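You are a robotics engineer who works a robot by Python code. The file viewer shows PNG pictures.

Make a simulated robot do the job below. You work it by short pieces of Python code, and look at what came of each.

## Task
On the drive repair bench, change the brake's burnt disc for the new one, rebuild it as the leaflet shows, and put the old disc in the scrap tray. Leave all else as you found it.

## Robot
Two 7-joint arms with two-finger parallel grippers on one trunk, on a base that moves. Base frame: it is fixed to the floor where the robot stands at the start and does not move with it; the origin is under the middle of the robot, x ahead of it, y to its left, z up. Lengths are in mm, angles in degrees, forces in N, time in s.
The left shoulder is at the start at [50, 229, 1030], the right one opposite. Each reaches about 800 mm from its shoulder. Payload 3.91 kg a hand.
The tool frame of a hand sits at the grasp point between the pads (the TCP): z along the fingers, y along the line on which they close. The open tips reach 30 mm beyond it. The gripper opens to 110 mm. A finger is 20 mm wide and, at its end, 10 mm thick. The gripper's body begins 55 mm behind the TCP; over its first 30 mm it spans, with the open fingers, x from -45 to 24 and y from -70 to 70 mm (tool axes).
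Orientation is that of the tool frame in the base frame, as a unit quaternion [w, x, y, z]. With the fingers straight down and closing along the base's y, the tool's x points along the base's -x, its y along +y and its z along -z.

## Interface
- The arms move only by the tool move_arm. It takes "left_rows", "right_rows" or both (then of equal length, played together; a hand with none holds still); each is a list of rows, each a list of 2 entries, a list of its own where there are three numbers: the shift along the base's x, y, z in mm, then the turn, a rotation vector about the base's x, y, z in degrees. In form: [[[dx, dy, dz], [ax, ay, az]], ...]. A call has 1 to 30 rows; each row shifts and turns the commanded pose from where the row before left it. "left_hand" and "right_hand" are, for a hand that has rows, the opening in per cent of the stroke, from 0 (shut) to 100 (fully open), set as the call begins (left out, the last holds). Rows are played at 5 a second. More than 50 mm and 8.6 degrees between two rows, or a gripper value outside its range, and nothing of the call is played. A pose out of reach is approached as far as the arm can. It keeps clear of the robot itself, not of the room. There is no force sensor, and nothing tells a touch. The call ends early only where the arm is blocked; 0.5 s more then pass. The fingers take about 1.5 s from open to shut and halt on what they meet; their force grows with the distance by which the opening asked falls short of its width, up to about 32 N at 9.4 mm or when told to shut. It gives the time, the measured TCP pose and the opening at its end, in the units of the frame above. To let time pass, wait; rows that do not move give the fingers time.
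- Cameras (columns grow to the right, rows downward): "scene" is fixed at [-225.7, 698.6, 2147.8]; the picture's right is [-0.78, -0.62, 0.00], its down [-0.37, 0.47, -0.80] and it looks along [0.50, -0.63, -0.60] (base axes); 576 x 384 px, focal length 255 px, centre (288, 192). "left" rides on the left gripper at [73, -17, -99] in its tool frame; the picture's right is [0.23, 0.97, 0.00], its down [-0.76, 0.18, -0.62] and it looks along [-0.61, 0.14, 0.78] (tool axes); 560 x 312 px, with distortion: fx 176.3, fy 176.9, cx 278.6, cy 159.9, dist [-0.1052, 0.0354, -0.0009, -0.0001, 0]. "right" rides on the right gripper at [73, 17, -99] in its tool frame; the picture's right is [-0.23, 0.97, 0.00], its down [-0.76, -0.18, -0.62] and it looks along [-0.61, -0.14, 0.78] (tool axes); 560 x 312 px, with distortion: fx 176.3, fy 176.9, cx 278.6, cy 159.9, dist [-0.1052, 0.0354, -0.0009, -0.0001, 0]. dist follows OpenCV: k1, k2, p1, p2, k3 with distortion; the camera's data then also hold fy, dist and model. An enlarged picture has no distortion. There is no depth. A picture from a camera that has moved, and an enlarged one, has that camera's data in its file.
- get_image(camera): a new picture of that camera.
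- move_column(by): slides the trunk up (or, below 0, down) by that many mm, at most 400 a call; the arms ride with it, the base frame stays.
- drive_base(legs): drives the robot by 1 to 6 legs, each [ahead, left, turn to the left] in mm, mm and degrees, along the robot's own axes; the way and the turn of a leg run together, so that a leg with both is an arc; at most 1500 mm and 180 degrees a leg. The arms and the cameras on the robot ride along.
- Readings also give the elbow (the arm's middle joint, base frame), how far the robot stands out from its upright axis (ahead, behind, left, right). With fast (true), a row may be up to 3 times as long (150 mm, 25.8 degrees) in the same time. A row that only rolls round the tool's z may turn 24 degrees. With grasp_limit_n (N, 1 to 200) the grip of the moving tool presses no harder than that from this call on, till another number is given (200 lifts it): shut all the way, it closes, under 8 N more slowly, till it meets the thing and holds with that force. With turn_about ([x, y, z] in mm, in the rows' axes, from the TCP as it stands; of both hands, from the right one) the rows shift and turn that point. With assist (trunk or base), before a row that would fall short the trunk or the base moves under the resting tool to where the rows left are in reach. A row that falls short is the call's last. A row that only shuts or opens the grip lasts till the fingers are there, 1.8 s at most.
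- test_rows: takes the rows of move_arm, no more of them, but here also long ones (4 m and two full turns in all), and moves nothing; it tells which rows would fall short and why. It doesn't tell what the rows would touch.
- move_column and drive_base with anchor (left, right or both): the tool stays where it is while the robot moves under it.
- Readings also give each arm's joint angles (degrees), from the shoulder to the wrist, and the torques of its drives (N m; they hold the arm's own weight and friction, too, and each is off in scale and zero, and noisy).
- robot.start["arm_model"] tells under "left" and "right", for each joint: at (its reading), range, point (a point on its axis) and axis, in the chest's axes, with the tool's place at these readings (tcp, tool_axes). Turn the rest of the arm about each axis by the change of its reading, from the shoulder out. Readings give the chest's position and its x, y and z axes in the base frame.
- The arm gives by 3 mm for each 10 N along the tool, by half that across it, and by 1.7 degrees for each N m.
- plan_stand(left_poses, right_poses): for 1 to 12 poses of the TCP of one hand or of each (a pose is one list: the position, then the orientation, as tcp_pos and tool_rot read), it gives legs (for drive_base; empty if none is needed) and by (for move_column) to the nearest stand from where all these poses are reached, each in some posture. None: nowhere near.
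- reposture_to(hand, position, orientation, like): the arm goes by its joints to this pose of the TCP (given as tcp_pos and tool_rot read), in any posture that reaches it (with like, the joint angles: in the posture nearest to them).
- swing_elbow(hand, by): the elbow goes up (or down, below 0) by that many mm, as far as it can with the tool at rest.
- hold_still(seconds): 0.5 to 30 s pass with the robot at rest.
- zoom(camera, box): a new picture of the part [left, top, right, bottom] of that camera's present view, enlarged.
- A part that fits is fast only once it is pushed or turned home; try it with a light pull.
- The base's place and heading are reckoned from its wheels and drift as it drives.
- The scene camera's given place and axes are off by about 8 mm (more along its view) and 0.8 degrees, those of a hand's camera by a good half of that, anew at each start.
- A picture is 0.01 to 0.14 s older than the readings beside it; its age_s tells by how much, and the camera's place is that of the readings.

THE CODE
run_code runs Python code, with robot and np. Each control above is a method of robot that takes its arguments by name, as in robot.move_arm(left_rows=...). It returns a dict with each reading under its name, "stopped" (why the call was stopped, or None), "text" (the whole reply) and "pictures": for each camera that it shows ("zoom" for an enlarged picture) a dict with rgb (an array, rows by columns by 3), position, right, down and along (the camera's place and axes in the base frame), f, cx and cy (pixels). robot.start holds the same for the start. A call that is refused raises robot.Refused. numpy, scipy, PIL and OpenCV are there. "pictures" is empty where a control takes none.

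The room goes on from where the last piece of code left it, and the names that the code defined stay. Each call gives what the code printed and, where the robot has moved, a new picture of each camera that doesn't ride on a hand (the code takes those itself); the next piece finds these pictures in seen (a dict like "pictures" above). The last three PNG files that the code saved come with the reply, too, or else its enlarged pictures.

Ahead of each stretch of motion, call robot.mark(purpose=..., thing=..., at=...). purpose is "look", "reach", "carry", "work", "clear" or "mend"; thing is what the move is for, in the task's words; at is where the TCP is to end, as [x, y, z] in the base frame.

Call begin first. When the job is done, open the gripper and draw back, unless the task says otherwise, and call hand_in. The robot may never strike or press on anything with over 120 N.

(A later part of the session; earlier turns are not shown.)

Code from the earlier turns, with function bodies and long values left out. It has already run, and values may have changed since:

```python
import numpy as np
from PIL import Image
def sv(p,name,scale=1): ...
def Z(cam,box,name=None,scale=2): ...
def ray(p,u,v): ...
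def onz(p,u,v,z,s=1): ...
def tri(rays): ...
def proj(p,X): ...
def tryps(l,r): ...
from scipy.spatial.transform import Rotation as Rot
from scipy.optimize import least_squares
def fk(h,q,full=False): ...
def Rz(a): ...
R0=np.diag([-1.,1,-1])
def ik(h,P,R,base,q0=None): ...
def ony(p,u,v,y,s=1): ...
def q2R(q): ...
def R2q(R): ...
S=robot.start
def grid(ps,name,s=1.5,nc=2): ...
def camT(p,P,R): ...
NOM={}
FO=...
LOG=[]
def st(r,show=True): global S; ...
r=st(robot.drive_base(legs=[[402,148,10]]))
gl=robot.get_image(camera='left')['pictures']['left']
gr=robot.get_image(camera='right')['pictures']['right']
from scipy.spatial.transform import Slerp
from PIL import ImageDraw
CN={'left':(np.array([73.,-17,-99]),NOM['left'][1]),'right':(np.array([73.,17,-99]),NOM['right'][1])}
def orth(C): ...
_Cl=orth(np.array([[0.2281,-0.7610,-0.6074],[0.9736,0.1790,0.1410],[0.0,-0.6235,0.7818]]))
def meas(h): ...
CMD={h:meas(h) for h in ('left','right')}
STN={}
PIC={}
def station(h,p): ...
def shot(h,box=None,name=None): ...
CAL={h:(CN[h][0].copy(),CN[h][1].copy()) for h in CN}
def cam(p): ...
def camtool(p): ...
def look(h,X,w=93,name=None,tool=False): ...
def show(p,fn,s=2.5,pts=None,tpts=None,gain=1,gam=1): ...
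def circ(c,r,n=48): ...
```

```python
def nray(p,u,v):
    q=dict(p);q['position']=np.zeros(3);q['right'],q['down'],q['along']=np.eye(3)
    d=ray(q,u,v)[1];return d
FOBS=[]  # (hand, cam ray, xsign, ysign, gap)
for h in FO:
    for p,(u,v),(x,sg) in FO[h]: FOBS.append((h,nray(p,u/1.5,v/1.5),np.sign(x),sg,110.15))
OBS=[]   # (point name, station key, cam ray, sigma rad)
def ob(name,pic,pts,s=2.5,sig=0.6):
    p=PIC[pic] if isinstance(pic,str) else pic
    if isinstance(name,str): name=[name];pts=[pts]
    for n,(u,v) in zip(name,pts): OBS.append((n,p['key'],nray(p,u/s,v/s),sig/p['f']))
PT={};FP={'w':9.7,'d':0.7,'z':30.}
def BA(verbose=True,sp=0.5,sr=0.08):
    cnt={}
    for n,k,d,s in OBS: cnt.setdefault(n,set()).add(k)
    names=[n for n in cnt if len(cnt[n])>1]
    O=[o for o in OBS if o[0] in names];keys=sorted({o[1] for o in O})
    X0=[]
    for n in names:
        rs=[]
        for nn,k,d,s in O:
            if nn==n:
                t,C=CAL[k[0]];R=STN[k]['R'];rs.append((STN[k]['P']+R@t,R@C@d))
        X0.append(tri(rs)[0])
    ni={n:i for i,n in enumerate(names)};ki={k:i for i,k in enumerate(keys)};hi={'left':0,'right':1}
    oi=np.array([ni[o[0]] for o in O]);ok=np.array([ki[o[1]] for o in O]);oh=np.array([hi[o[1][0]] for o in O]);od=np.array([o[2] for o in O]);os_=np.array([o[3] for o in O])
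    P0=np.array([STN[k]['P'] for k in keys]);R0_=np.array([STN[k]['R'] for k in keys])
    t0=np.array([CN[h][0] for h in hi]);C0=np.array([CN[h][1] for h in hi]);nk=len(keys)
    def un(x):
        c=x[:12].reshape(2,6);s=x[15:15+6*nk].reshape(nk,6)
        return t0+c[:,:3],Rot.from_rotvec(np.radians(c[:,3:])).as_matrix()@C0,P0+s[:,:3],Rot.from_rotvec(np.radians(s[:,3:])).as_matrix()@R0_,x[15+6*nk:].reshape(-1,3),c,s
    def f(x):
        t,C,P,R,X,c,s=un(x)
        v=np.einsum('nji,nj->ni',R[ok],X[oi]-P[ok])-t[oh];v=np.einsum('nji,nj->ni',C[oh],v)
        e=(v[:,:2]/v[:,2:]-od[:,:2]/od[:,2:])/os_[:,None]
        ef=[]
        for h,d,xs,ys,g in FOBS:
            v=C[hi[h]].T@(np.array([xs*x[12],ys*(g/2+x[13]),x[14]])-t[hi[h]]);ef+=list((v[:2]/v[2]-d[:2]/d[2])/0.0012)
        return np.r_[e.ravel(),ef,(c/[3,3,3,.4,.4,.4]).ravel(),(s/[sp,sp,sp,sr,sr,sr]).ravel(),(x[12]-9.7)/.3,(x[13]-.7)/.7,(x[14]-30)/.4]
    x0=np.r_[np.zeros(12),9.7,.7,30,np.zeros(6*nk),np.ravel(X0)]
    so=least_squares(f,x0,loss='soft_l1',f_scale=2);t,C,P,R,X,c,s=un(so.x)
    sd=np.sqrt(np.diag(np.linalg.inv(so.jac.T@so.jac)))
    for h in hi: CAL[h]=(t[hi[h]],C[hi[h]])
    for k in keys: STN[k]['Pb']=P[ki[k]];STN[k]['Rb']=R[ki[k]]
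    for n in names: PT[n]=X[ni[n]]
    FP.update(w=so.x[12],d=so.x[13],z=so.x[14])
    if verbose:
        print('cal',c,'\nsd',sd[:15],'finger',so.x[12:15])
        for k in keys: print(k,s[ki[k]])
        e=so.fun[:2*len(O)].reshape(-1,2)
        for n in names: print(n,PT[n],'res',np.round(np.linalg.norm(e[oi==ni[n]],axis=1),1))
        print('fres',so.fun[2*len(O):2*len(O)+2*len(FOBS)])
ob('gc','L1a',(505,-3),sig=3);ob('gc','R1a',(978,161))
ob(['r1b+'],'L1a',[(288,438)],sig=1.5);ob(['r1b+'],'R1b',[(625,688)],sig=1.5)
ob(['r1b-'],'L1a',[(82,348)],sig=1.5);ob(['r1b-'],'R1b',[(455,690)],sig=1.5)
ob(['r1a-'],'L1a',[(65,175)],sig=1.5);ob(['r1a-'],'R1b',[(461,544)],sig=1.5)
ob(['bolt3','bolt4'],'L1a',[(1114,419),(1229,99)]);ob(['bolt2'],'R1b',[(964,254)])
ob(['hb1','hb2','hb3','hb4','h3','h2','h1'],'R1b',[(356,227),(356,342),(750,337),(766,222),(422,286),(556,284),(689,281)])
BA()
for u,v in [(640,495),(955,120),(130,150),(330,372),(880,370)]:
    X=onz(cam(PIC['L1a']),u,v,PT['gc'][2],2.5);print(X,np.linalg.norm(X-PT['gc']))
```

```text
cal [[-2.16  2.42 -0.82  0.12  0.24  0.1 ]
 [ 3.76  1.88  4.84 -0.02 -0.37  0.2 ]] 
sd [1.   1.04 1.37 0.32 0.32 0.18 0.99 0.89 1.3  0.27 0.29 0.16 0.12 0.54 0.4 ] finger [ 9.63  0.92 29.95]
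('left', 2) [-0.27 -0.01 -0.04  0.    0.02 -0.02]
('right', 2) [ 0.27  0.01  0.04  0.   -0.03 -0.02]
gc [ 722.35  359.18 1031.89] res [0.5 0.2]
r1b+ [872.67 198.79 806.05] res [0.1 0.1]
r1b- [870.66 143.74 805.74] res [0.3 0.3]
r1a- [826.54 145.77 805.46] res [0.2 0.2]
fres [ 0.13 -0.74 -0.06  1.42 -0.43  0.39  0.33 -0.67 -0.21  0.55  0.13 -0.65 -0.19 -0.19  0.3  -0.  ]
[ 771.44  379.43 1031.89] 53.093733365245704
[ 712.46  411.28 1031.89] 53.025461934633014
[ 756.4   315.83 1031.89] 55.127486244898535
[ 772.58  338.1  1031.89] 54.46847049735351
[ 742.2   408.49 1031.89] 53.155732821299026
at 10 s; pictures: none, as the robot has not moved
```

```python
def Ry(a): return Rot.from_euler('y',a,degrees=True).as_matrix()
def Rx(a): return Rot.from_euler('x',a,degrees=True).as_matrix()
def down(yaw): return Rz(yaw)@R0
def yawof(R): 
    M=R@R0.T;return np.degrees(np.arctan2(M[1,0],M[0,0]))
def path(start,wps,v=32,w=7.5,blend=25,nmin=1,n=None):
    # dense polyline in pose space, corners rounded, eased ends
    P,R=start;Ps=[np.array(P,float)];Rs=[R];ss=[0.]
    for wp in wps:
        P1=np.array(wp[0],float);R1=wp[1] if len(wp)>1 and wp[1] is not None else Rs[-1]
        vv=wp[2] if len(wp)>2 else v
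        P0_,R0_=Ps[-1],Rs[-1];rv=Rot.from_matrix(R1@R0_.T).as_rotvec()
        L=max(np.linalg.norm(P1-P0_)/vv,np.degrees(np.linalg.norm(rv))/w,1e-3);m=max(2,int(L*20));s0=ss[-1]
        for i in range(1,m+1):
            Ps.append(P0_+(P1-P0_)*i/m);Rs.append(Rot.from_rotvec(rv*i/m).as_matrix()@R0_);ss.append(s0+L*i/m)
    Ps=np.array(Ps);ss=np.array(ss);L=ss[-1];sl=Slerp(ss,Rot.from_matrix(Rs))
    N=n or max(nmin,int(np.ceil(L+(1 if L>2 else 0))))
    sp=np.ones(N)
    if N>=4: sp[0]=sp[-1]=0.5
    s=np.cumsum(sp)/sp.sum()*L;s[-1]=L;out=[]
    for i,x in enumerate(s):
        hw=min(blend/v,x,L-x);xs=np.linspace(x-hw,x+hw,9)
        out.append((np.array([np.interp(xs,ss,Ps[:,j]).mean() for j in range(3)]),sl(min(x,L)).as_matrix()))
    return out
def rows_of(start,poses):
    P,R=start;rows=[]
    for P1,R1 in poses:
        rows.append([[float(a) for a in P1-P],[float(a) for a in np.degrees(Rot.from_matrix(R1@R.T).as_rotvec())]]);P,R=P1,R1
    return rows
def play(poses,hands={},show=True,**kw):
    N=max(len(p) for p in poses.values())
    poses={h:list(p)+[p[-1]]*(N-len(p)) for h,p in poses.items()}
    for i in range(0,N,30):
        a=dict(kw)
        for h,p in poses.items():
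            a[h+'_rows']=rows_of(CMD[h],p[i:i+30])
            if hands.get(h) is not None: a[h+'_hand']=float(hands[h])
        r=robot.move_arm(**a);last=i+30>=N or r['stopped']
        st(r,False)
        for h,p in poses.items(): CMD[h]=p[i:i+30][-1]
        if r['stopped']:
            print('STOPPED',r['stopped'])
            for h in poses: CMD[h]=meas(h)
            break
    if show:
        for h in poses: rep(h)
    return r
def rep(h):
    P,R=meas(h);print(f"t{S['time']} {h} P{P} err{P-CMD[h][0]} rerr{np.degrees(Rot.from_matrix(R@CMD[h][1].T).as_rotvec())} yaw{yawof(R):.1f} gap{S[h+'_finger_gap']} q{S[h+'_joint angles']} tq{S[h+'_joint torques']} cz{S['chest position'][2]}")
def pct(g): return None if g is None else float(np.clip(g/110*100,0,100))
def go(h,wps,gap=None,show=True,lim=None,**kw):
    ex={} if lim is None else {'grasp_limit_n':lim}
    return play({h:path(CMD[h],wps,**kw)},{h:pct(gap)},show,**ex)
def grip(h,gap,lim=None,show=True):
    ex={} if lim is None else {'grasp_limit_n':lim}
    return play({h:[CMD[h]]},{h:pct(gap)},show,**ex)
def test(h,wps,start=None):
    ps=[(np.array(w[0],float),w[1]) for w in wps]
    r=robot.test_rows(**{h+'_rows':rows_of(start or CMD[h],ps)});print(r['text'])
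def mark(pu,th,at): robot.mark(purpose=pu,thing=th,at=[float(round(a,1)) for a in at])
for h in CMD:
    s=STN[(h,2)];CMD[h]=(s['P'].copy(),down(10.05))
test('left',[([722,359,1090],down(-15)),([722,359,1020],down(-15)),([722,359,1130],down(-15)),([810,580,1130],down(-15)),([810,580,880],down(-15))])
mark('reach','fan cowl',[722,359,1085])
go('left',[([722,359,1085],down(-15))])
g=shot('left',None,'L2');show(g,'a.png')
show(look('left',PT['gc'],200,'L2a'),'b.png')
```

```text
every row is in reach
t11.7 left P[ 722.1  357.6 1084.6] err[ 0.1 -1.4 -0.4] rerr[-0.04 -0.34  0.18] yaw-14.8 gap110.2 q[93.4, 37.8, -78.4, 118.4, 98.7, -100.6, 56.8] tq[11.38, -3.15, 3.89, -1.03, 0.02, 0.04, -0.03] cz1196.2
at 12 s; pictures: scene, a.png, b.png
```

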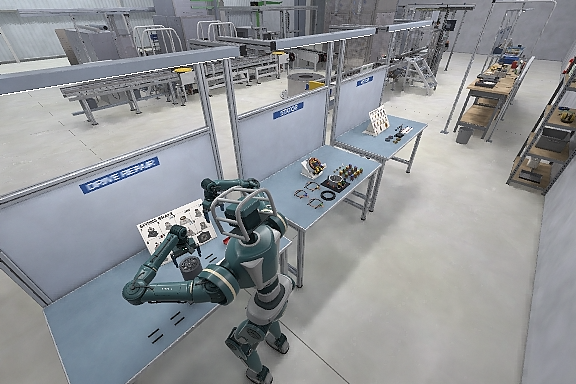

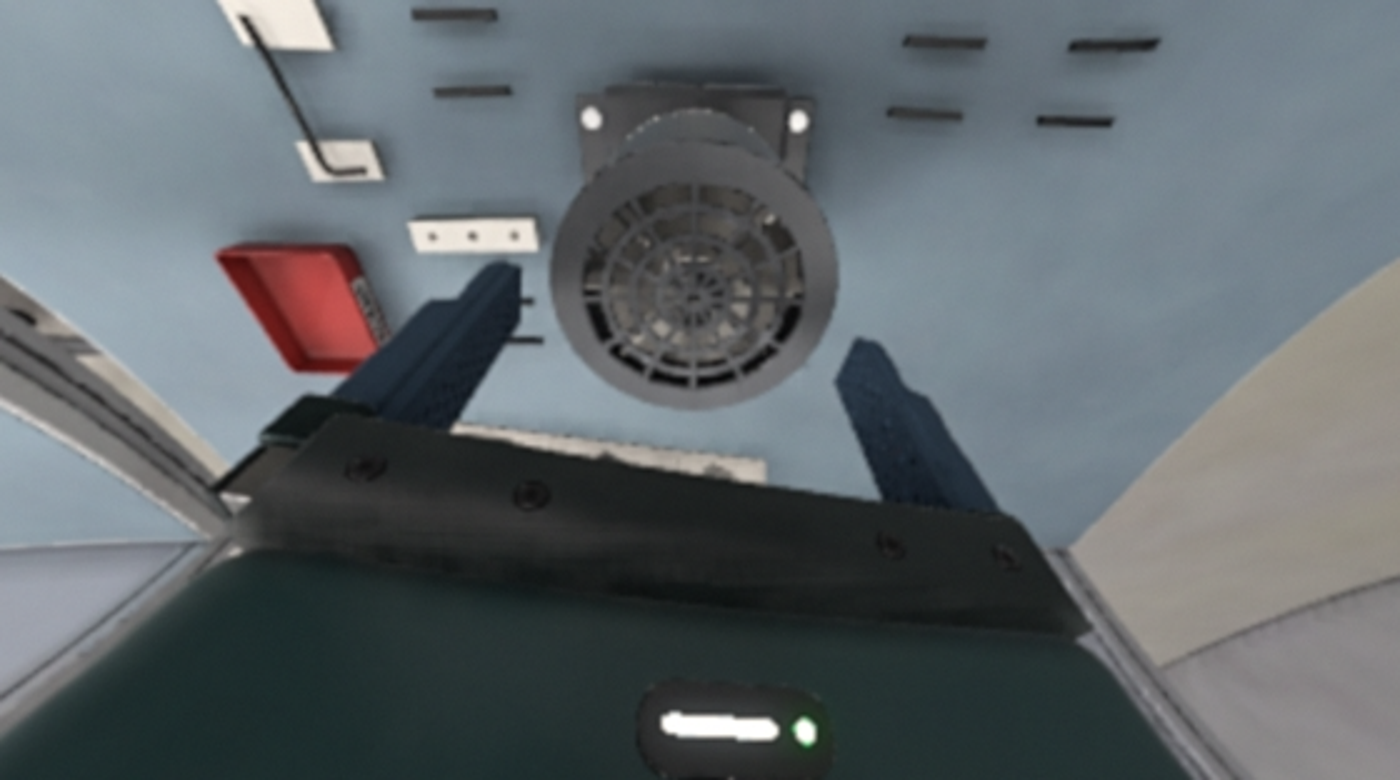

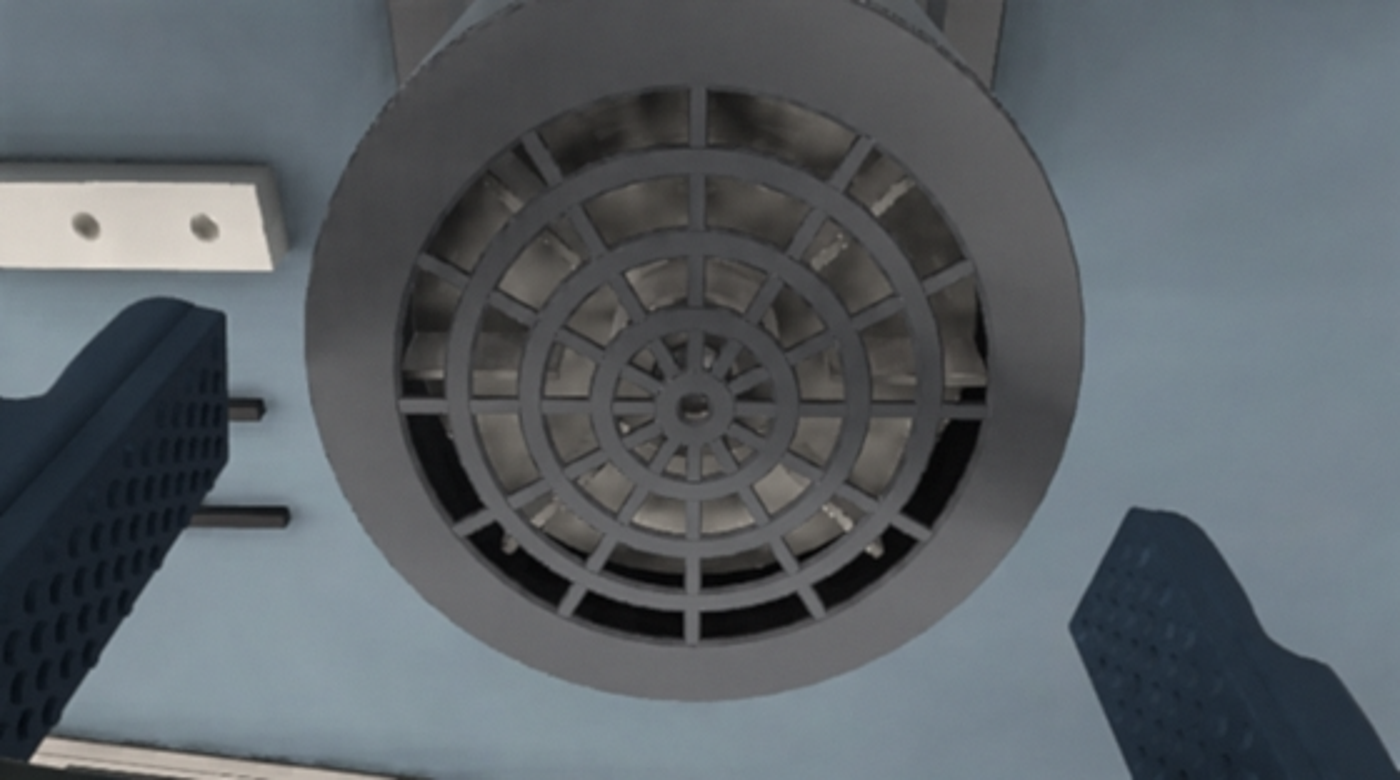

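```python
show(shot('left',[60,0,200,78],'L2k'),'a.png')
show(shot('left',[140,60,233,112],'L2h'),'b.png')
show(shot('left',[225,15,335,77],'L2b'),'c.png')
```

```text
at 12 s; pictures: a.png, b.png, c.png
```

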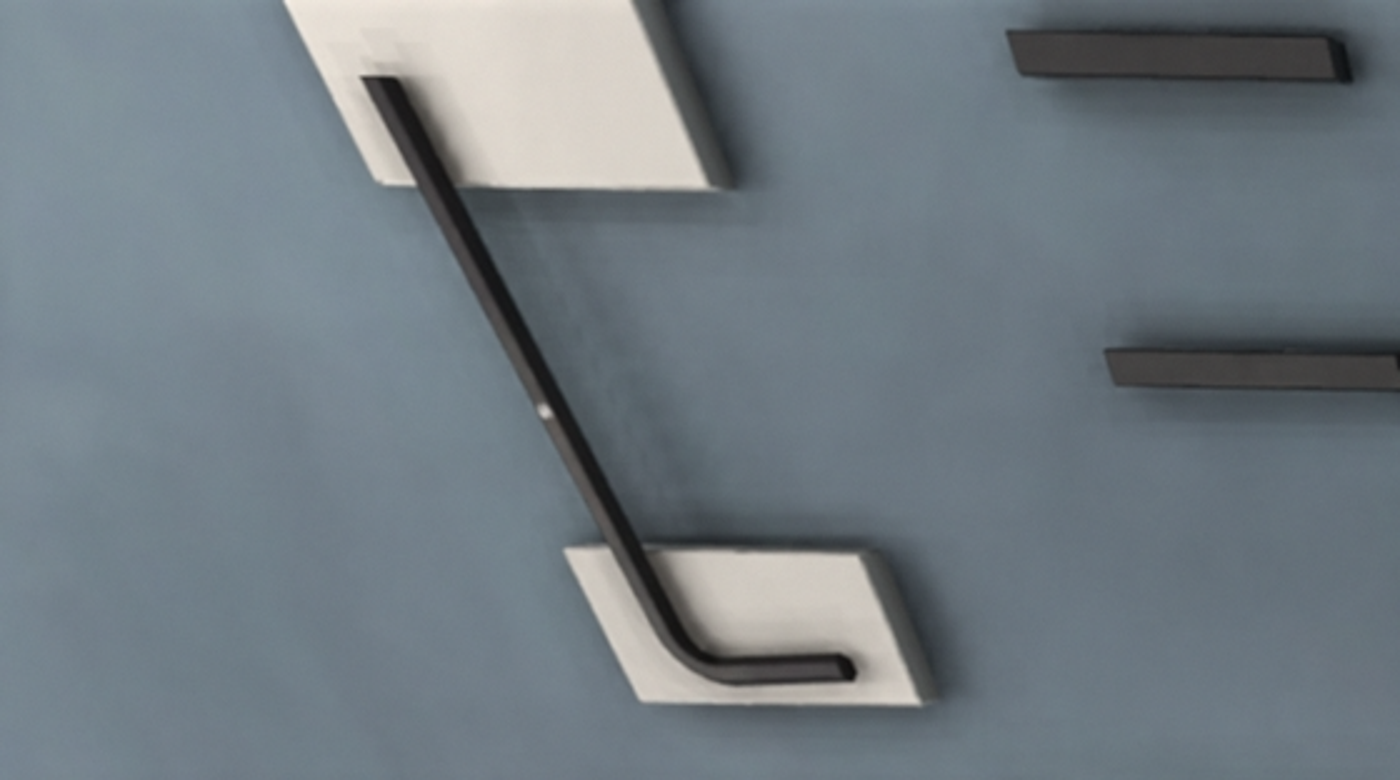

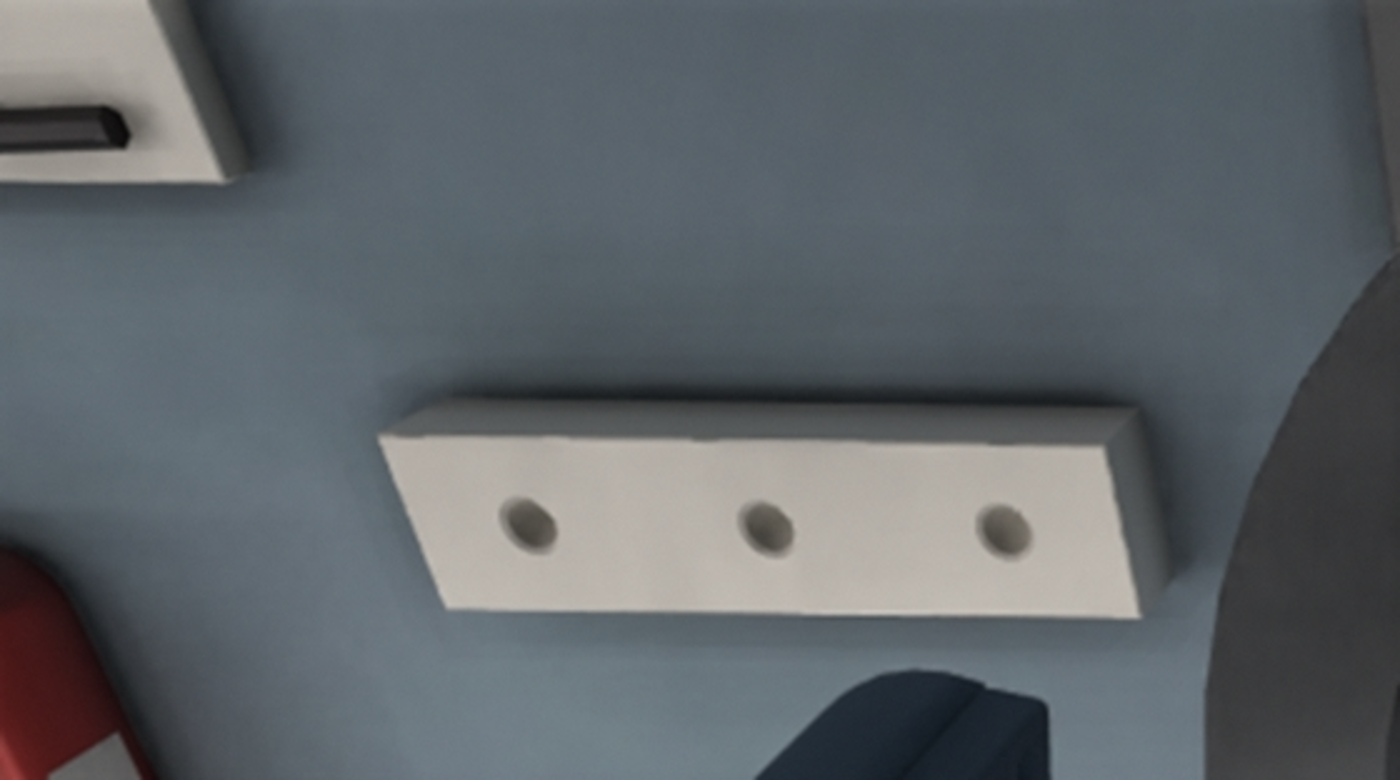

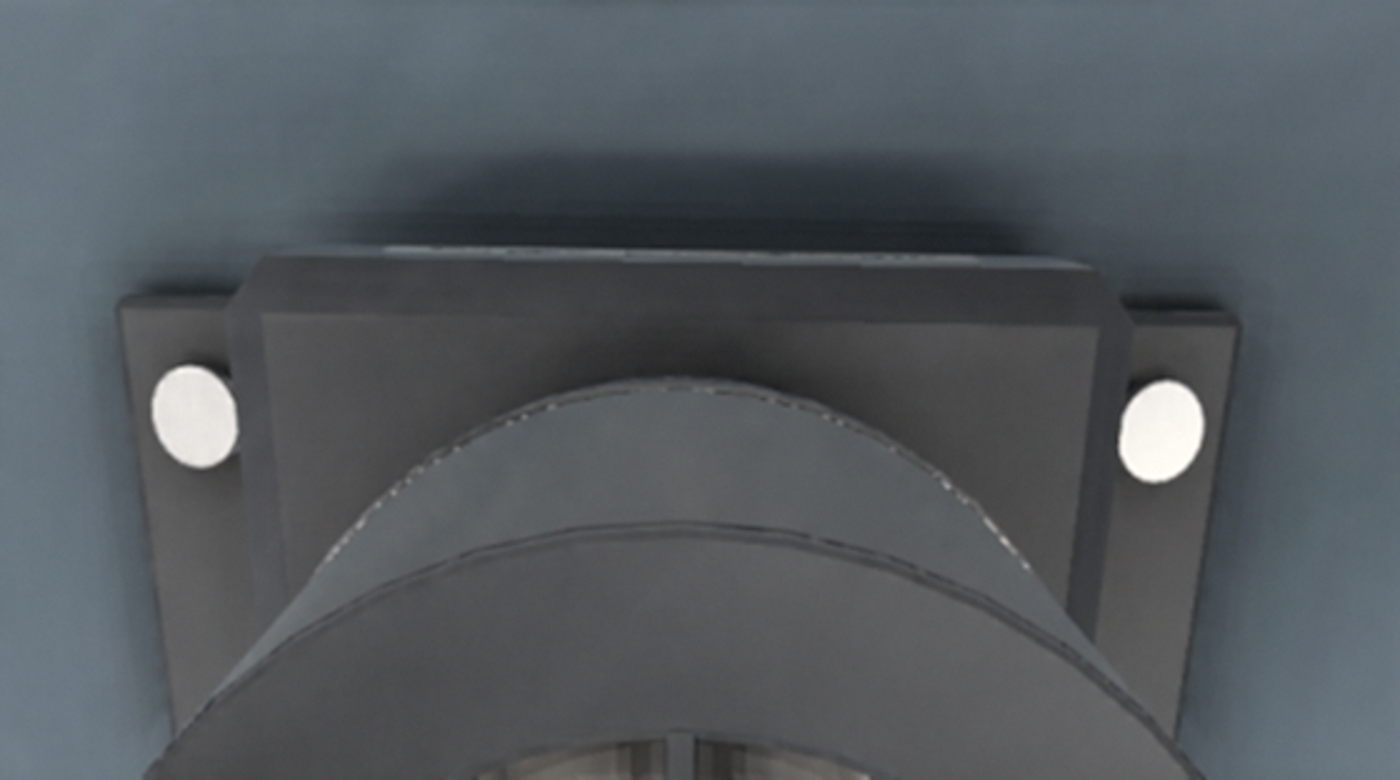

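```python
show(shot('left',[345,0,475,72],'L2r'),'a.png')
show(PIC['L1b'],'b.png')
show(shot('right',[430,0,560,72],'R2a'),'c.png')
for k,v in STN.items(): print(k,v['P1'],v['P2'],np.degrees(Rot.from_matrix(v['R']@v['cmd'][1].T).as_rotvec()))
```

```text
('left', 2) [ 775.2  473.4 1126.4] [ 774.37  473.96 1126.19] [0.01 0.01 0.  ]
('right', 2) [ 787.4  106.2 1191.2] [ 786.7   106.64 1190.14] [-0.01 -0.03  0.11]
('left', 3) [ 722.1  357.6 1084.6] [ 721.55  357.73 1084.7 ] [-0.02 -0.31  0.19]
('right', 3) [ 787.5  106.2 1191.3] [ 786.7   106.64 1190.14] [-0.01 -0.03  0.05]
at 12 s; pictures: a.png, b.png, c.png
```

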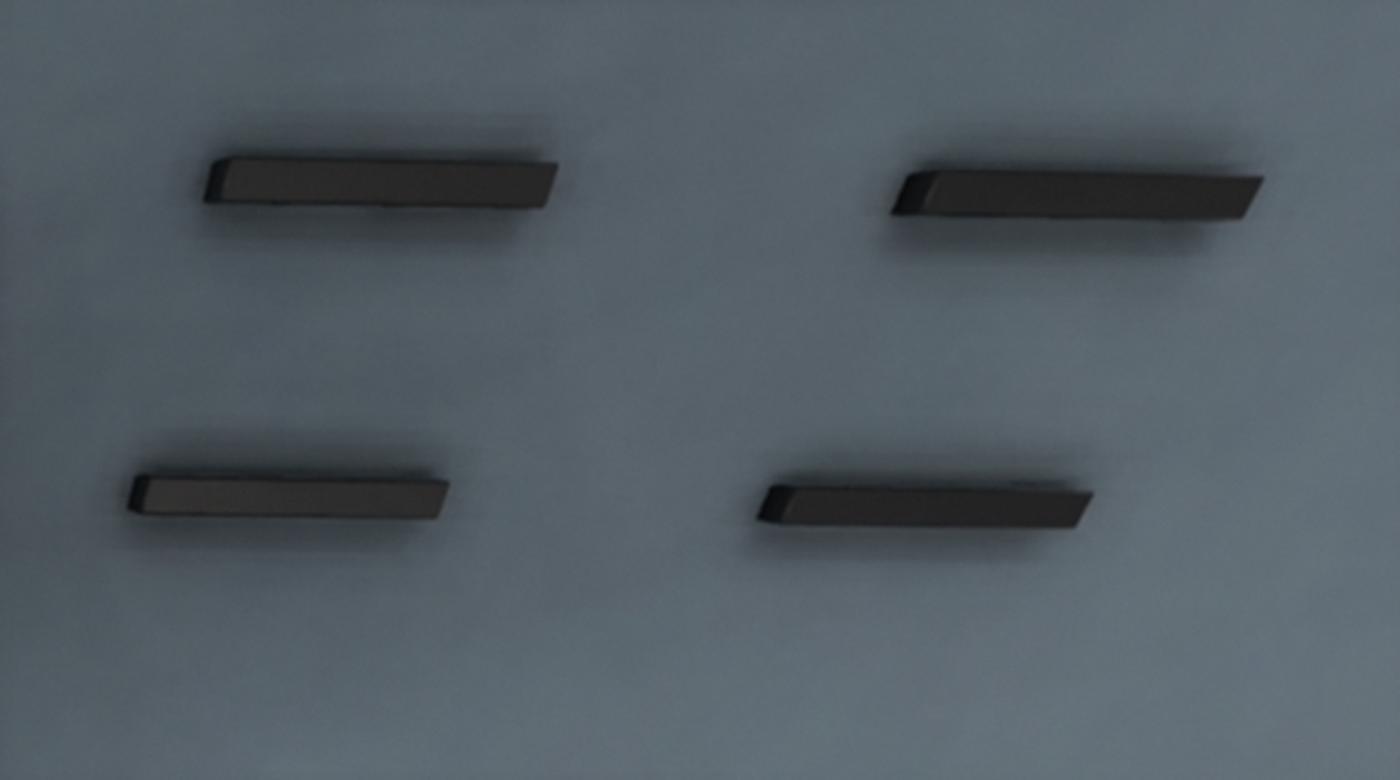

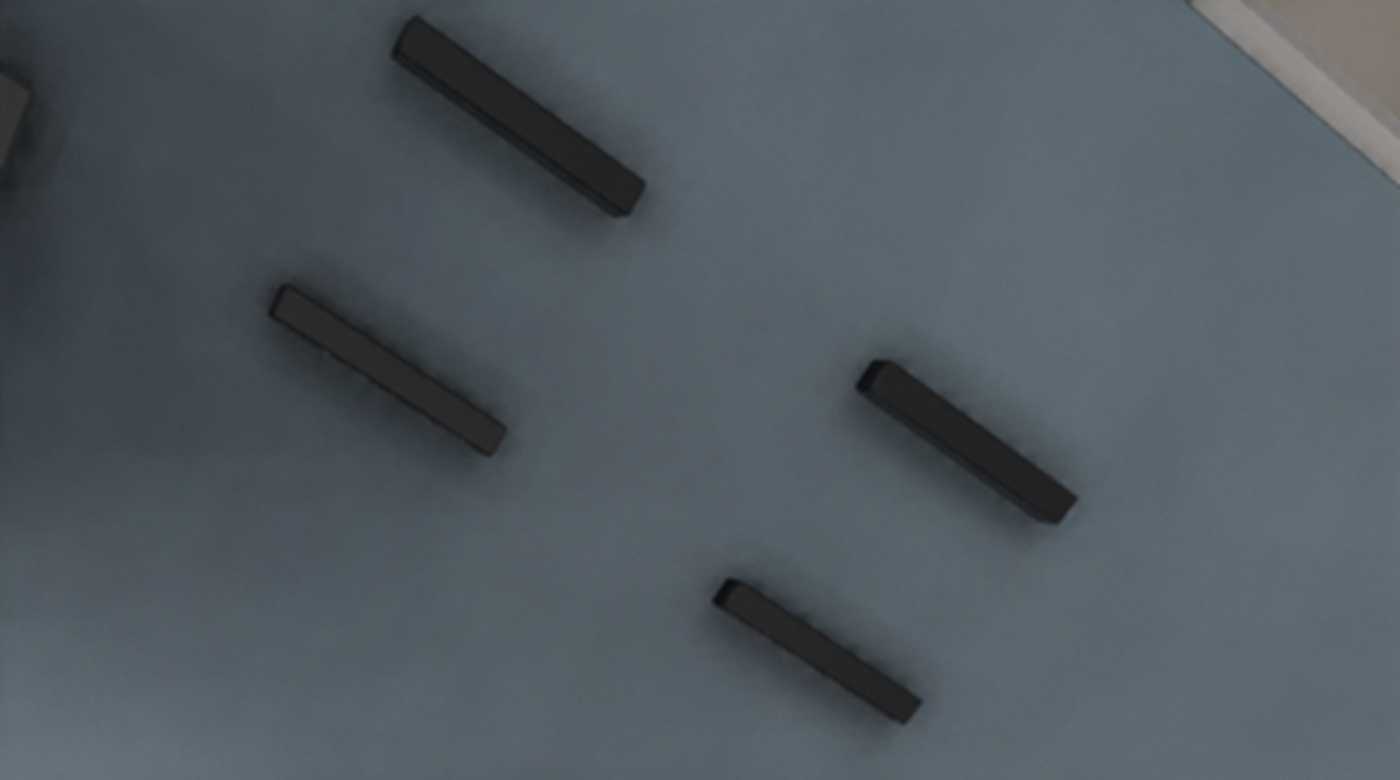

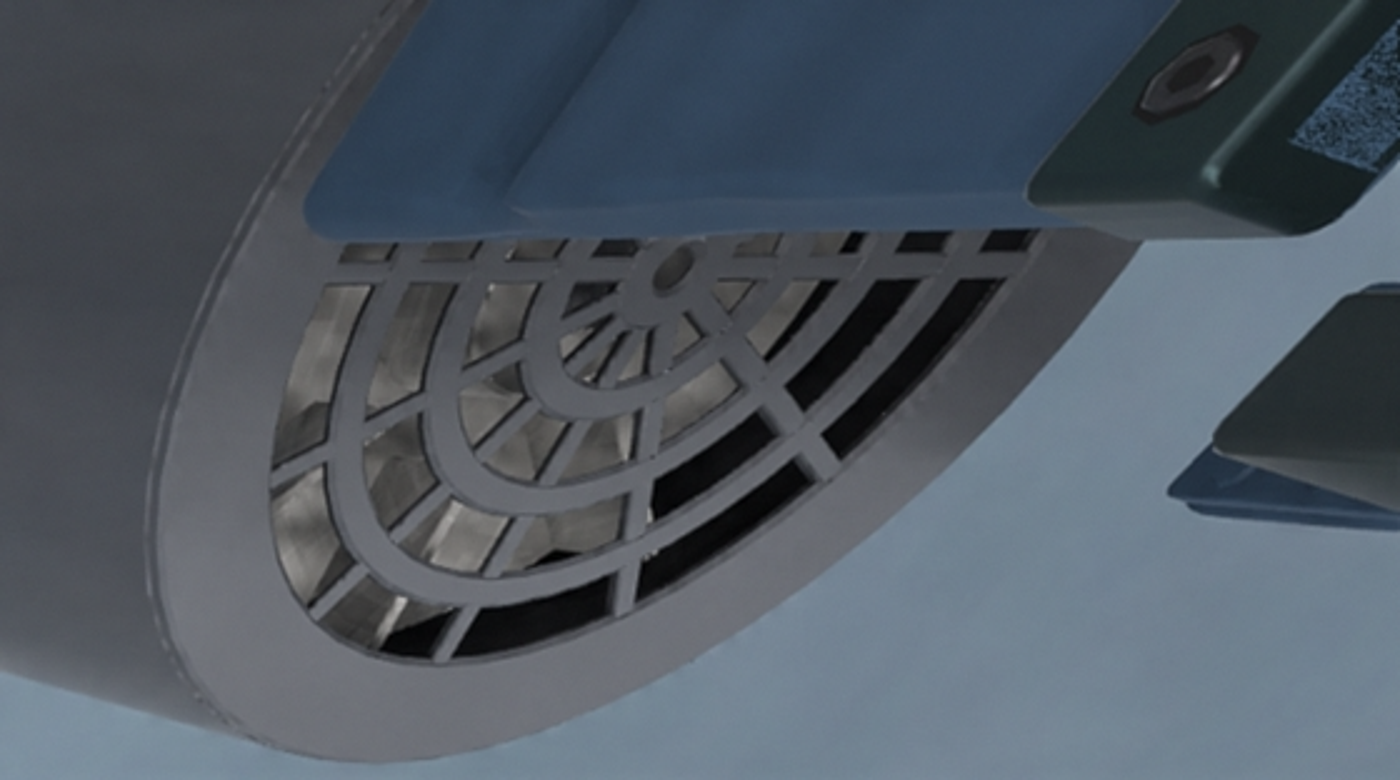

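```python
ob(['hb1','hb2','hb3','hb4','h3','h2','h1'],'L2h',[(378,436),(445,609),(1141,618),(1105,446),(528,525),(766,528),(1004,531)])
ob(['bolt1','bolt4'],'L2b',[(195,416),(1161,431)]);ob('bolt1','R1a',(207,19),sig=1)
ob('gc','L2a',(694,405))
ob(['kb1','kb2','kb3','kb4'],'L2k',[(563,548),(640,702),(921,706),(860,555)]);ob(['kb1','kb2','kb3','kb4'],'R1c',[(496,181),(517,409),(884,403),(878,177)])
ob(['r3a1','r3a2','r3b1','r3b2','r4a1','r4a2','r4b1','r4b2'],'L2r',[(559,164),(543,208),(450,481),(437,518),(1264,178),(1243,218),(1094,492),(1075,527)],sig=.8)
ob(['r3a1','r3a2','r3b1','r3b2','r4a1','r4a2','r4b1','r4b2'],'L1b',[(646,183),(628,212),(507,428),(490,457),(1078,498),(1059,521),(922,702),(904,724)],sig=.8)
BA()
p=PIC['L2a'];s=STN[p['key']]
E=np.array([onz(cam(p),u,v,PT['gc'][2],2.5) for u,v in [(305,330),(1084,330),(695,701),(400,589),(985,589),(345,490),(1045,490),(540,676),(850,676)]])
print(np.linalg.norm(E-PT['gc'],axis=1))
def fitc(E):
    A=np.c_[2*E[:,:2],np.ones(len(E))];c=np.linalg.lstsq(A,(E[:,:2]**2).sum(1),rcond=None)[0];return c[:2],np.sqrt(c[2]+c[:2]@c[:2])
print(fitc(E));print('tool',s['Rb'].T@(PT['gc']-s['Pb']),s['Pb'])
show(p,'a.png',pts=circ(PT['gc'],53,90))
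```

```text
cal [[-2.04  3.   -1.23  0.3   0.28  0.21]
 [ 3.8   1.85  4.51 -0.03 -0.31  0.17]] 
sd [0.94 0.65 1.31 0.2  0.28 0.12 0.95 0.69 1.26 0.21 0.25 0.13 0.11 0.53 0.4 ] finger [ 9.64  1.03 29.96]
('left', 2) [-0.14 -0.19 -0.19 -0.02 -0.02 -0.04]
('left', 3) [-0.22  0.22  0.16  0.04  0.03  0.  ]
('right', 2) [ 0.37 -0.03  0.03 -0.01 -0.03 -0.  ]
gc [ 721.98  358.74 1032.49] res [0.7 0.3 0.1]
r1b+ [871.43 198.3  808.8 ] res [0. 0.]
r1b- [869.33 143.51 808.78] res [0.3 0.4]
r1a- [825.48 145.5  808.33] res [0.2 0.3]
bolt4 [685.62 435.59 813.03] res [0.2 0.1]
hb1 [743.1  117.15 822.2 ] res [0.8 0.4]
hb2 [768.73 115.86 822.5 ] res [0.1 0. ]
hb3 [773.62 223.31 822.08] res [0.4 0.2]
hb4 [748.03 224.5  821.75] res [0.3 0.2]
h3 [756.68 134.02 822.3 ] res [0.6 0.3]
h2 [758.31 169.88 822.03] res [0.6 0.3]
h1 [759.97 205.65 821.41] res [0.2 0.1]
bolt1 [678.8  282.99 813.32] res [0.3 1.3]
kb1 [681.06  45.55 811.31] res [0.6 0.5]
kb2 [708.72  44.08 811.41] res [0.3 0.3]
kb3 [711.36 103.47 811.13] res [0.5 0.4]
kb4 [684.01 104.49 810.44] res [0.3 0.2]
r3a1 [636.74 565.2  804.44] res [0.1 0.1]
r3a2 [642.28 563.88 806.34] res [0.6 1. ]
r3b1 [680.82 563.18 804.53] res [0.1 0.2]
r3b2 [686.52 562.81 804.66] res [0.2 0.2]
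r4a1 [642.34 685.94 803.27] res [0.1 0.2]
r4a2 [647.49 684.38 804.99] res [0.3 0.5]
r4b1 [686.5  684.3  802.85] res [0.2 0.4]
r4b2 [691.83 683.26 803.79] res [0.2 0.3]
fres [ 0.07 -0.57  0.06  1.45 -0.54  0.28  0.4  -0.64 -0.22  0.37  0.05 -0.75 -0.12 -0.12  0.33  0.1 ]
[53.81 53.85 54.54 56.3  55.49 53.74 53.71 55.59 55.43]
(array([723.46, 358.56]), np.float64(54.07944563174414))
tool [ 0.1   0.84 52.32] [ 721.61  357.89 1084.81]
at 12 s; pictures: a.png
```

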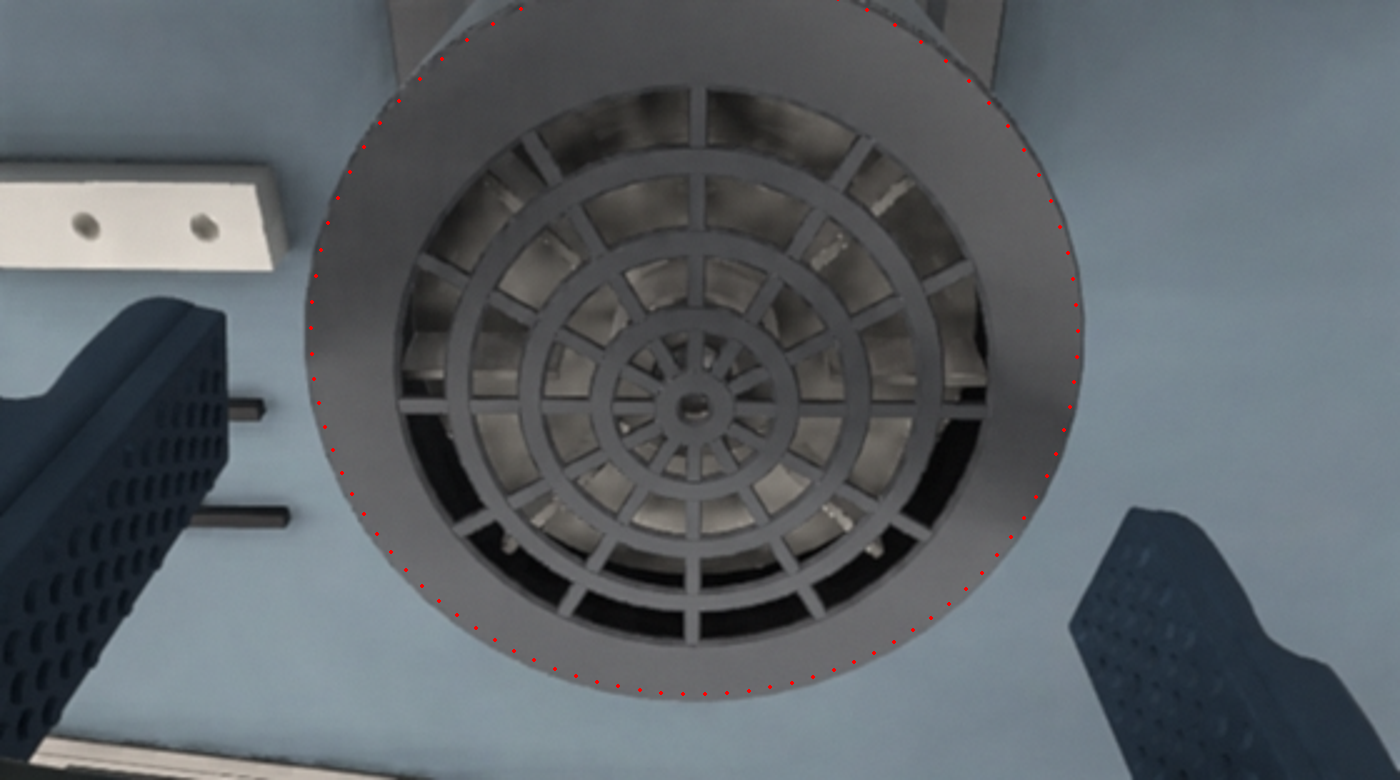

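```python
c0=CMD['left'][0]+down(-15)@np.array([0.1,0.84,0]);c0[2]=1067
mark('reach','fan cowl',[c0[0],c0[1],1022])
go('left',[(c0,None)],v=12,nmin=2)
p=look('left',[722,359,1034],240,'L3');show(p,'a.png')
a=look('left',[0,-55,31],93,'L3a',tool=True);b=look('left',[0,55,31],93,'L3b',tool=True)
grid([a,b],'b.png',1.5)
```

```text
t12.5 left P[ 722.5  359.4 1067.7] err[ 0.38 -0.44  0.7 ] rerr[-0.16 -0.33  0.41] yaw-14.6 gap110.2 q[91.3, 38.4, -79.6, 119.1, 96.2, -99.1, 56.5] tq[11.76, -2.11, 4.01, -1.1, -0.13, 0.01, -0.13] cz1196.2
at 12 s; pictures: scene, a.png, b.png
```

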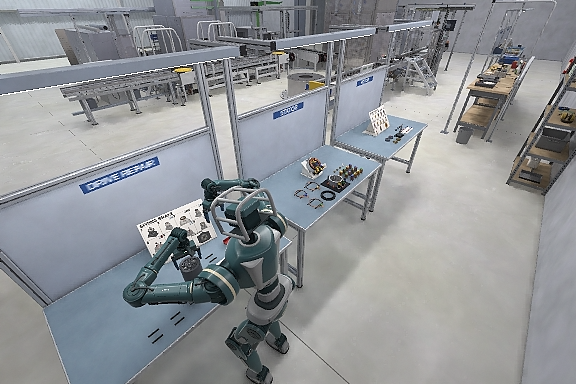

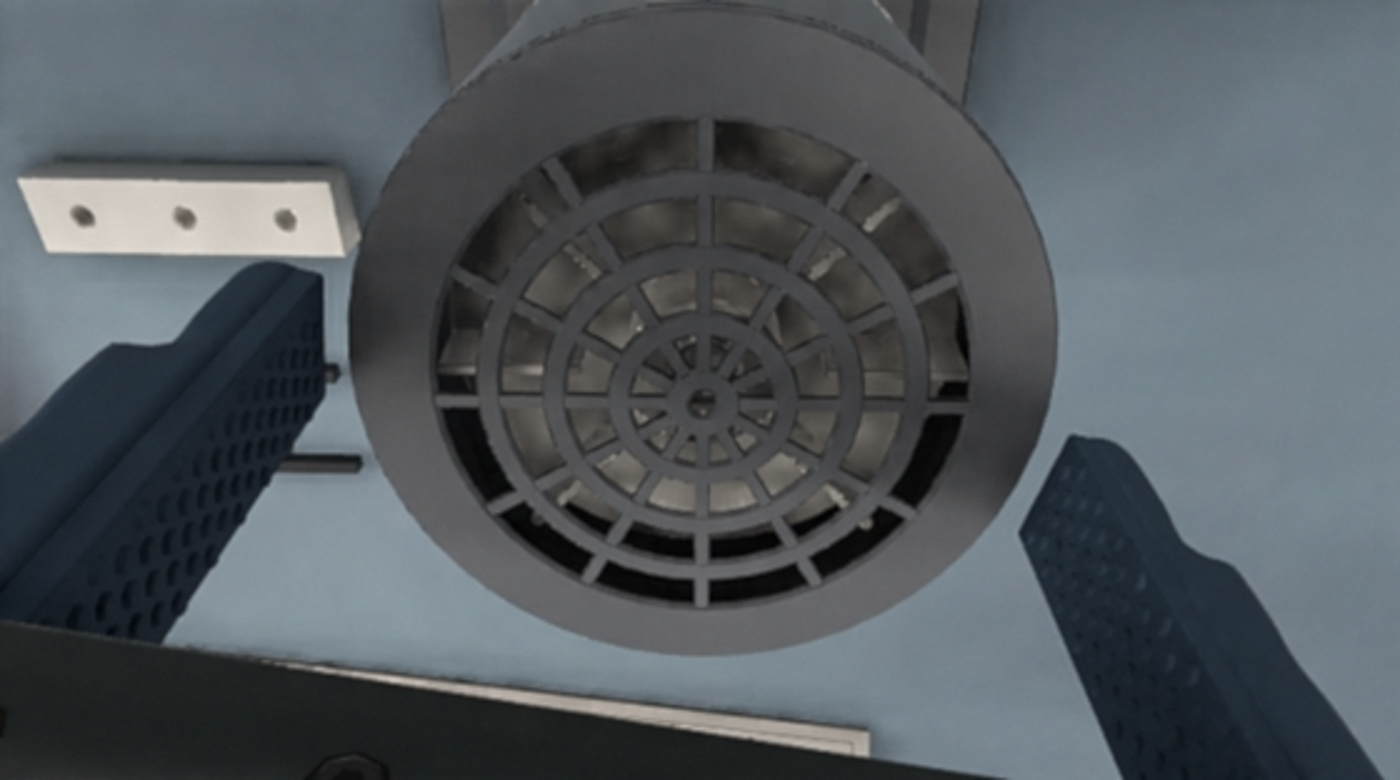

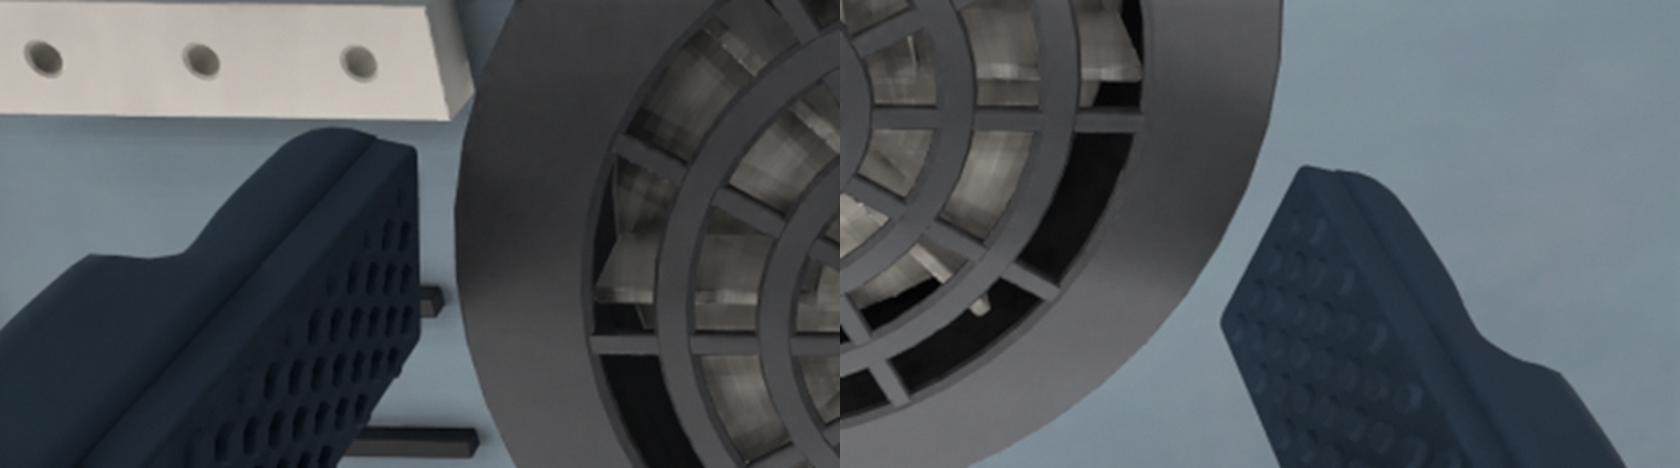

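```python
from scipy.ndimage import map_coordinates, gaussian_filter
def edgecirc(p,c,r,C,rng=2.0,n=90,sign=0,mask=None,thr=3):
    # radial edge search round a horizontal circle; C: camera dict; returns 3D edge points in that plane
    g=gaussian_filter(p['rgb'].astype(float),(0.7,0.7,0));out=[];c=np.array(c,float)
    rr=np.arange(r-rng,r+rng,0.04)
    for a in np.linspace(0,2*np.pi,n,endpoint=False):
        if mask and not mask(np.degrees(a)): continue
        X=c+np.c_[rr*np.cos(a),rr*np.sin(a),0*rr];uv=proj(C,X)-0.5
        if uv.min()<1 or uv[:,0].max()>g.shape[1]-2 or uv[:,1].max()>g.shape[0]-2: continue
        I=np.array([map_coordinates(g[...,k],[uv[:,1],uv[:,0]],order=3 if False else 1) for k in range(3)])
        d=gaussian_filter(np.gradient(I,axis=1),(0,2))/np.linalg.norm(uv[1]-uv[0])
        sc=np.linalg.norm(d,axis=0) if sign==0 else sign*d.sum(0)/1.7
        i=np.argmax(sc)
        if sc[i]>thr and 1<i<len(rr)-2:
            w=np.clip(sc-0.6*sc[i],0,None)*(np.abs(np.arange(len(rr))-i)<12);out.append(w@X/w.sum())
    return np.array(out)
def rfit(E,r=None):
    c,r0=fitc(E)
    if r is None:
        s=least_squares(lambda x:np.linalg.norm(E[:,:2]-x[:2],axis=1)-x[2],np.r_[c,r0],loss='cauchy',f_scale=0.12);return s.x[:2],s.x[2],np.median(np.abs(s.fun)),len(E)
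    s=least_squares(lambda x:np.linalg.norm(E[:,:2]-x,axis=1)-r,c,loss='cauchy',f_scale=0.12);return s.x,r,np.median(np.abs(s.fun)),len(E)
for nm,zs in (('L3',(33,35)),('L2a',(50.3,52.3))):
  p=PIC[nm]
  for z in zs:
    E=edgecirc(p,[0,0,z],53.5,camtool(p),3,mask=lambda a:50<a<310);print(nm,z,rfit(E), onz(camtool(p),*( (703,404) if nm=='L3' else (694,405)),z,2.5))
```

```text
L3 33 (array([ 0.19, -0.12]), np.float64(53.71232874943978), np.float64(0.0584727895968733), 64) [ 0.09 -0.03 33.  ]
L3 35 (array([-0.88,  0.09]), np.float64(54.5241994756772), np.float64(0.05839569601883099), 64) [-0.98  0.18 35.  ]
L2a 50.3 (array([0.56, 0.72]), np.float64(53.34021330564241), np.float64(0.06286079794425348), 65) [ 1.02  0.63 50.3 ]
L2a 52.3 (array([-0.4 ,  0.91]), np.float64(54.041355883811946), np.float64(0.05212192321060627), 65) [ 0.09  0.83 52.3 ]
at 12 s; pictures: none, as the robot has not moved
```

```python
c1=c0.copy();c1[2]=1022
go('left',[(c1,None)],v=12)
grip('left',0)
G={'cowl':dict(cmd=CMD['left'],meas=meas('left'),gap=S['left_finger_gap'])}
p0=look('left',[0,0,0],300,'cowl_grip',tool=True)
mark('work','fan cowl',c1+[0,0,20])
go('left',[(c1+[0,0,20],None)],v=5)
p=look('left',[0,0,0],300,'cowl_up',tool=True);grid([p0,p],'a.png',1.4)
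show(shot('right',[335,0,560,125]),'b.png',2)
```

```text
t13.8 left P[ 722.5  357.9 1022.1] err[ 0.38 -1.94  0.1 ] rerr[-0.16 -0.33  0.41] yaw-14.6 gap110.2 q[86.4, 38.9, -83.0, 120.2, 89.7, -95.3, 56.3] tq[11.52, -2.38, 3.92, -0.39, -0.1, 0.05, -0.1] cz1196.2
t14.8 left P[ 722.7  358.2 1022.1] err[ 0.58 -1.64  0.1 ] rerr[-0.16 -0.33  0.41] yaw-14.6 gap107.3 q[86.4, 39.0, -83.0, 120.2, 89.7, -95.3, 56.2] tq[11.65, -2.49, 3.97, -0.05, 0.0, -0.01, -0.08] cz1196.2
t16.1 left P[ 723.2  358.8 1041.9] err[ 1.08 -1.04 -0.1 ] rerr[-0.16 -0.33  0.41] yaw-14.6 gap107.3 q[88.3, 38.8, -81.2, 119.8, 92.4, -97.2, 56.3] tq[12.52, -3.07, 4.61, -0.71, 0.09, -0.13, -0.1] cz1196.2
at 16 s; pictures: scene, a.png, b.png
```

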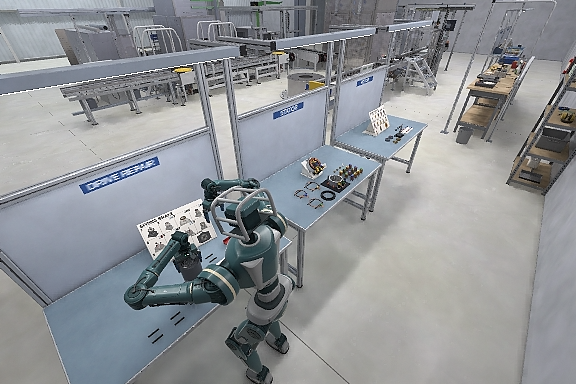

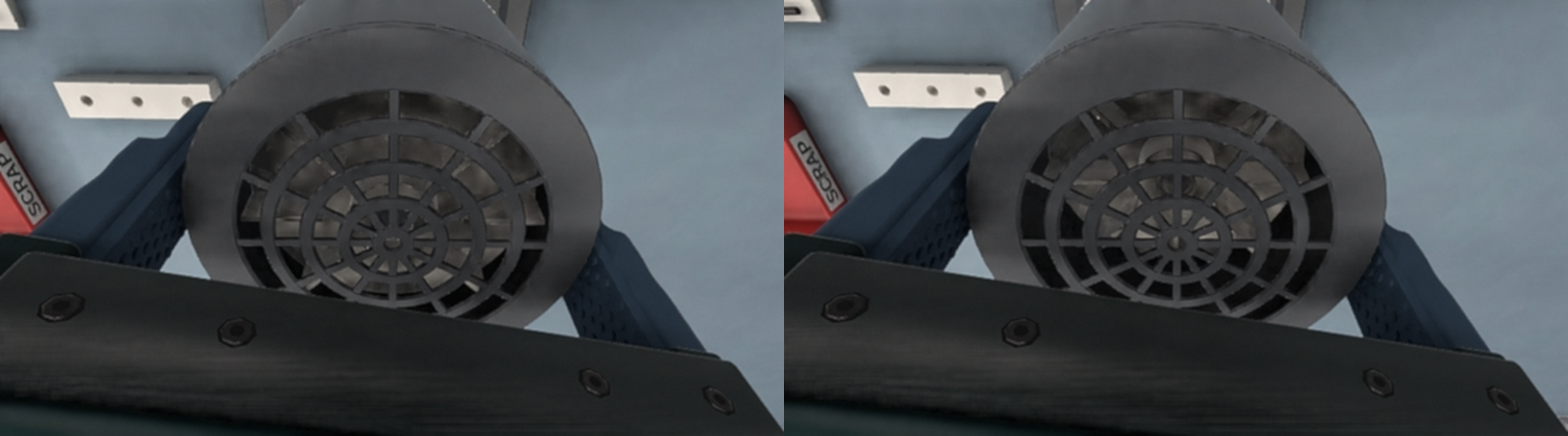

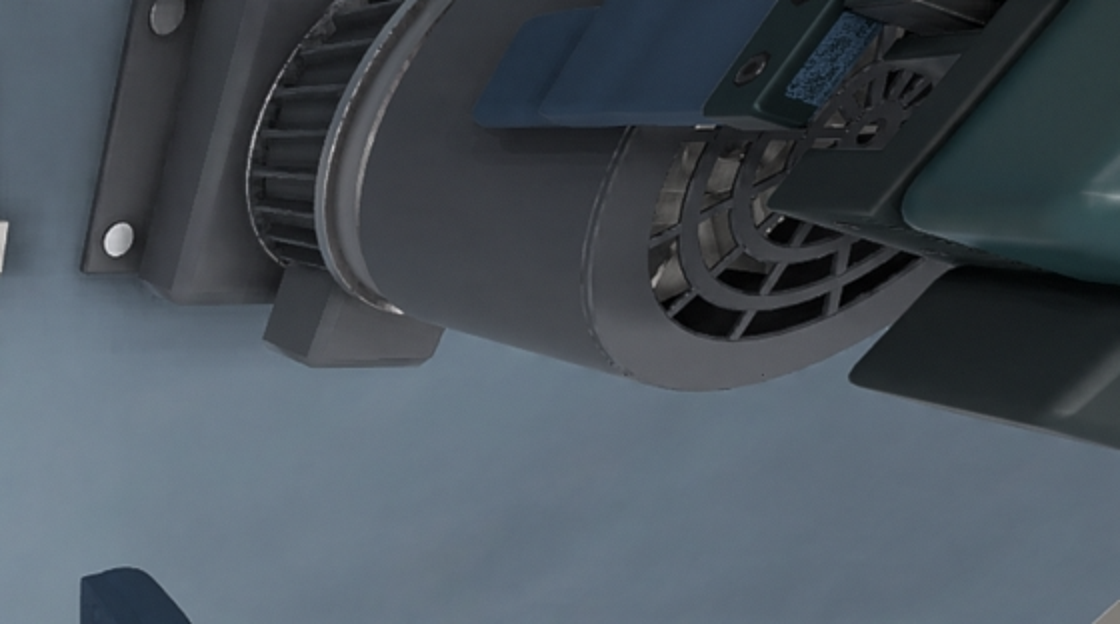

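```python
def oncyl(C,u,v,c,r,s=2.5):
    o,d=ray(C,u/s,v/s);a=d[:2]@d[:2];b=2*d[:2]@(o[:2]-c[:2]);cc=(o[:2]-c[:2])@(o[:2]-c[:2])-r*r
    t=(-b-np.sqrt(b*b-4*a*cc))/(2*a);return o+t*d
M=np.array([722.2,358.7])
for u,v in [(412,240),(430,150),(470,60),(432,350)]: print(oncyl(cam(PIC['R1a']),u,v,M,53.9))
for u,v in [(655,320),(690,190)]: print(oncyl(cam(PIC['R1a']),u,v,M,53.9))
```

```text
[735.82 306.55 937.5 ]
[716.35 305.12 935.46]
[698.57 310.25 932.16]
[763.3  323.83 935.12]
[ 745.25  309.98 1032.06]
[ 723.29  304.81 1032.83]
at 16 s; pictures: none, as the robot has not moved
```

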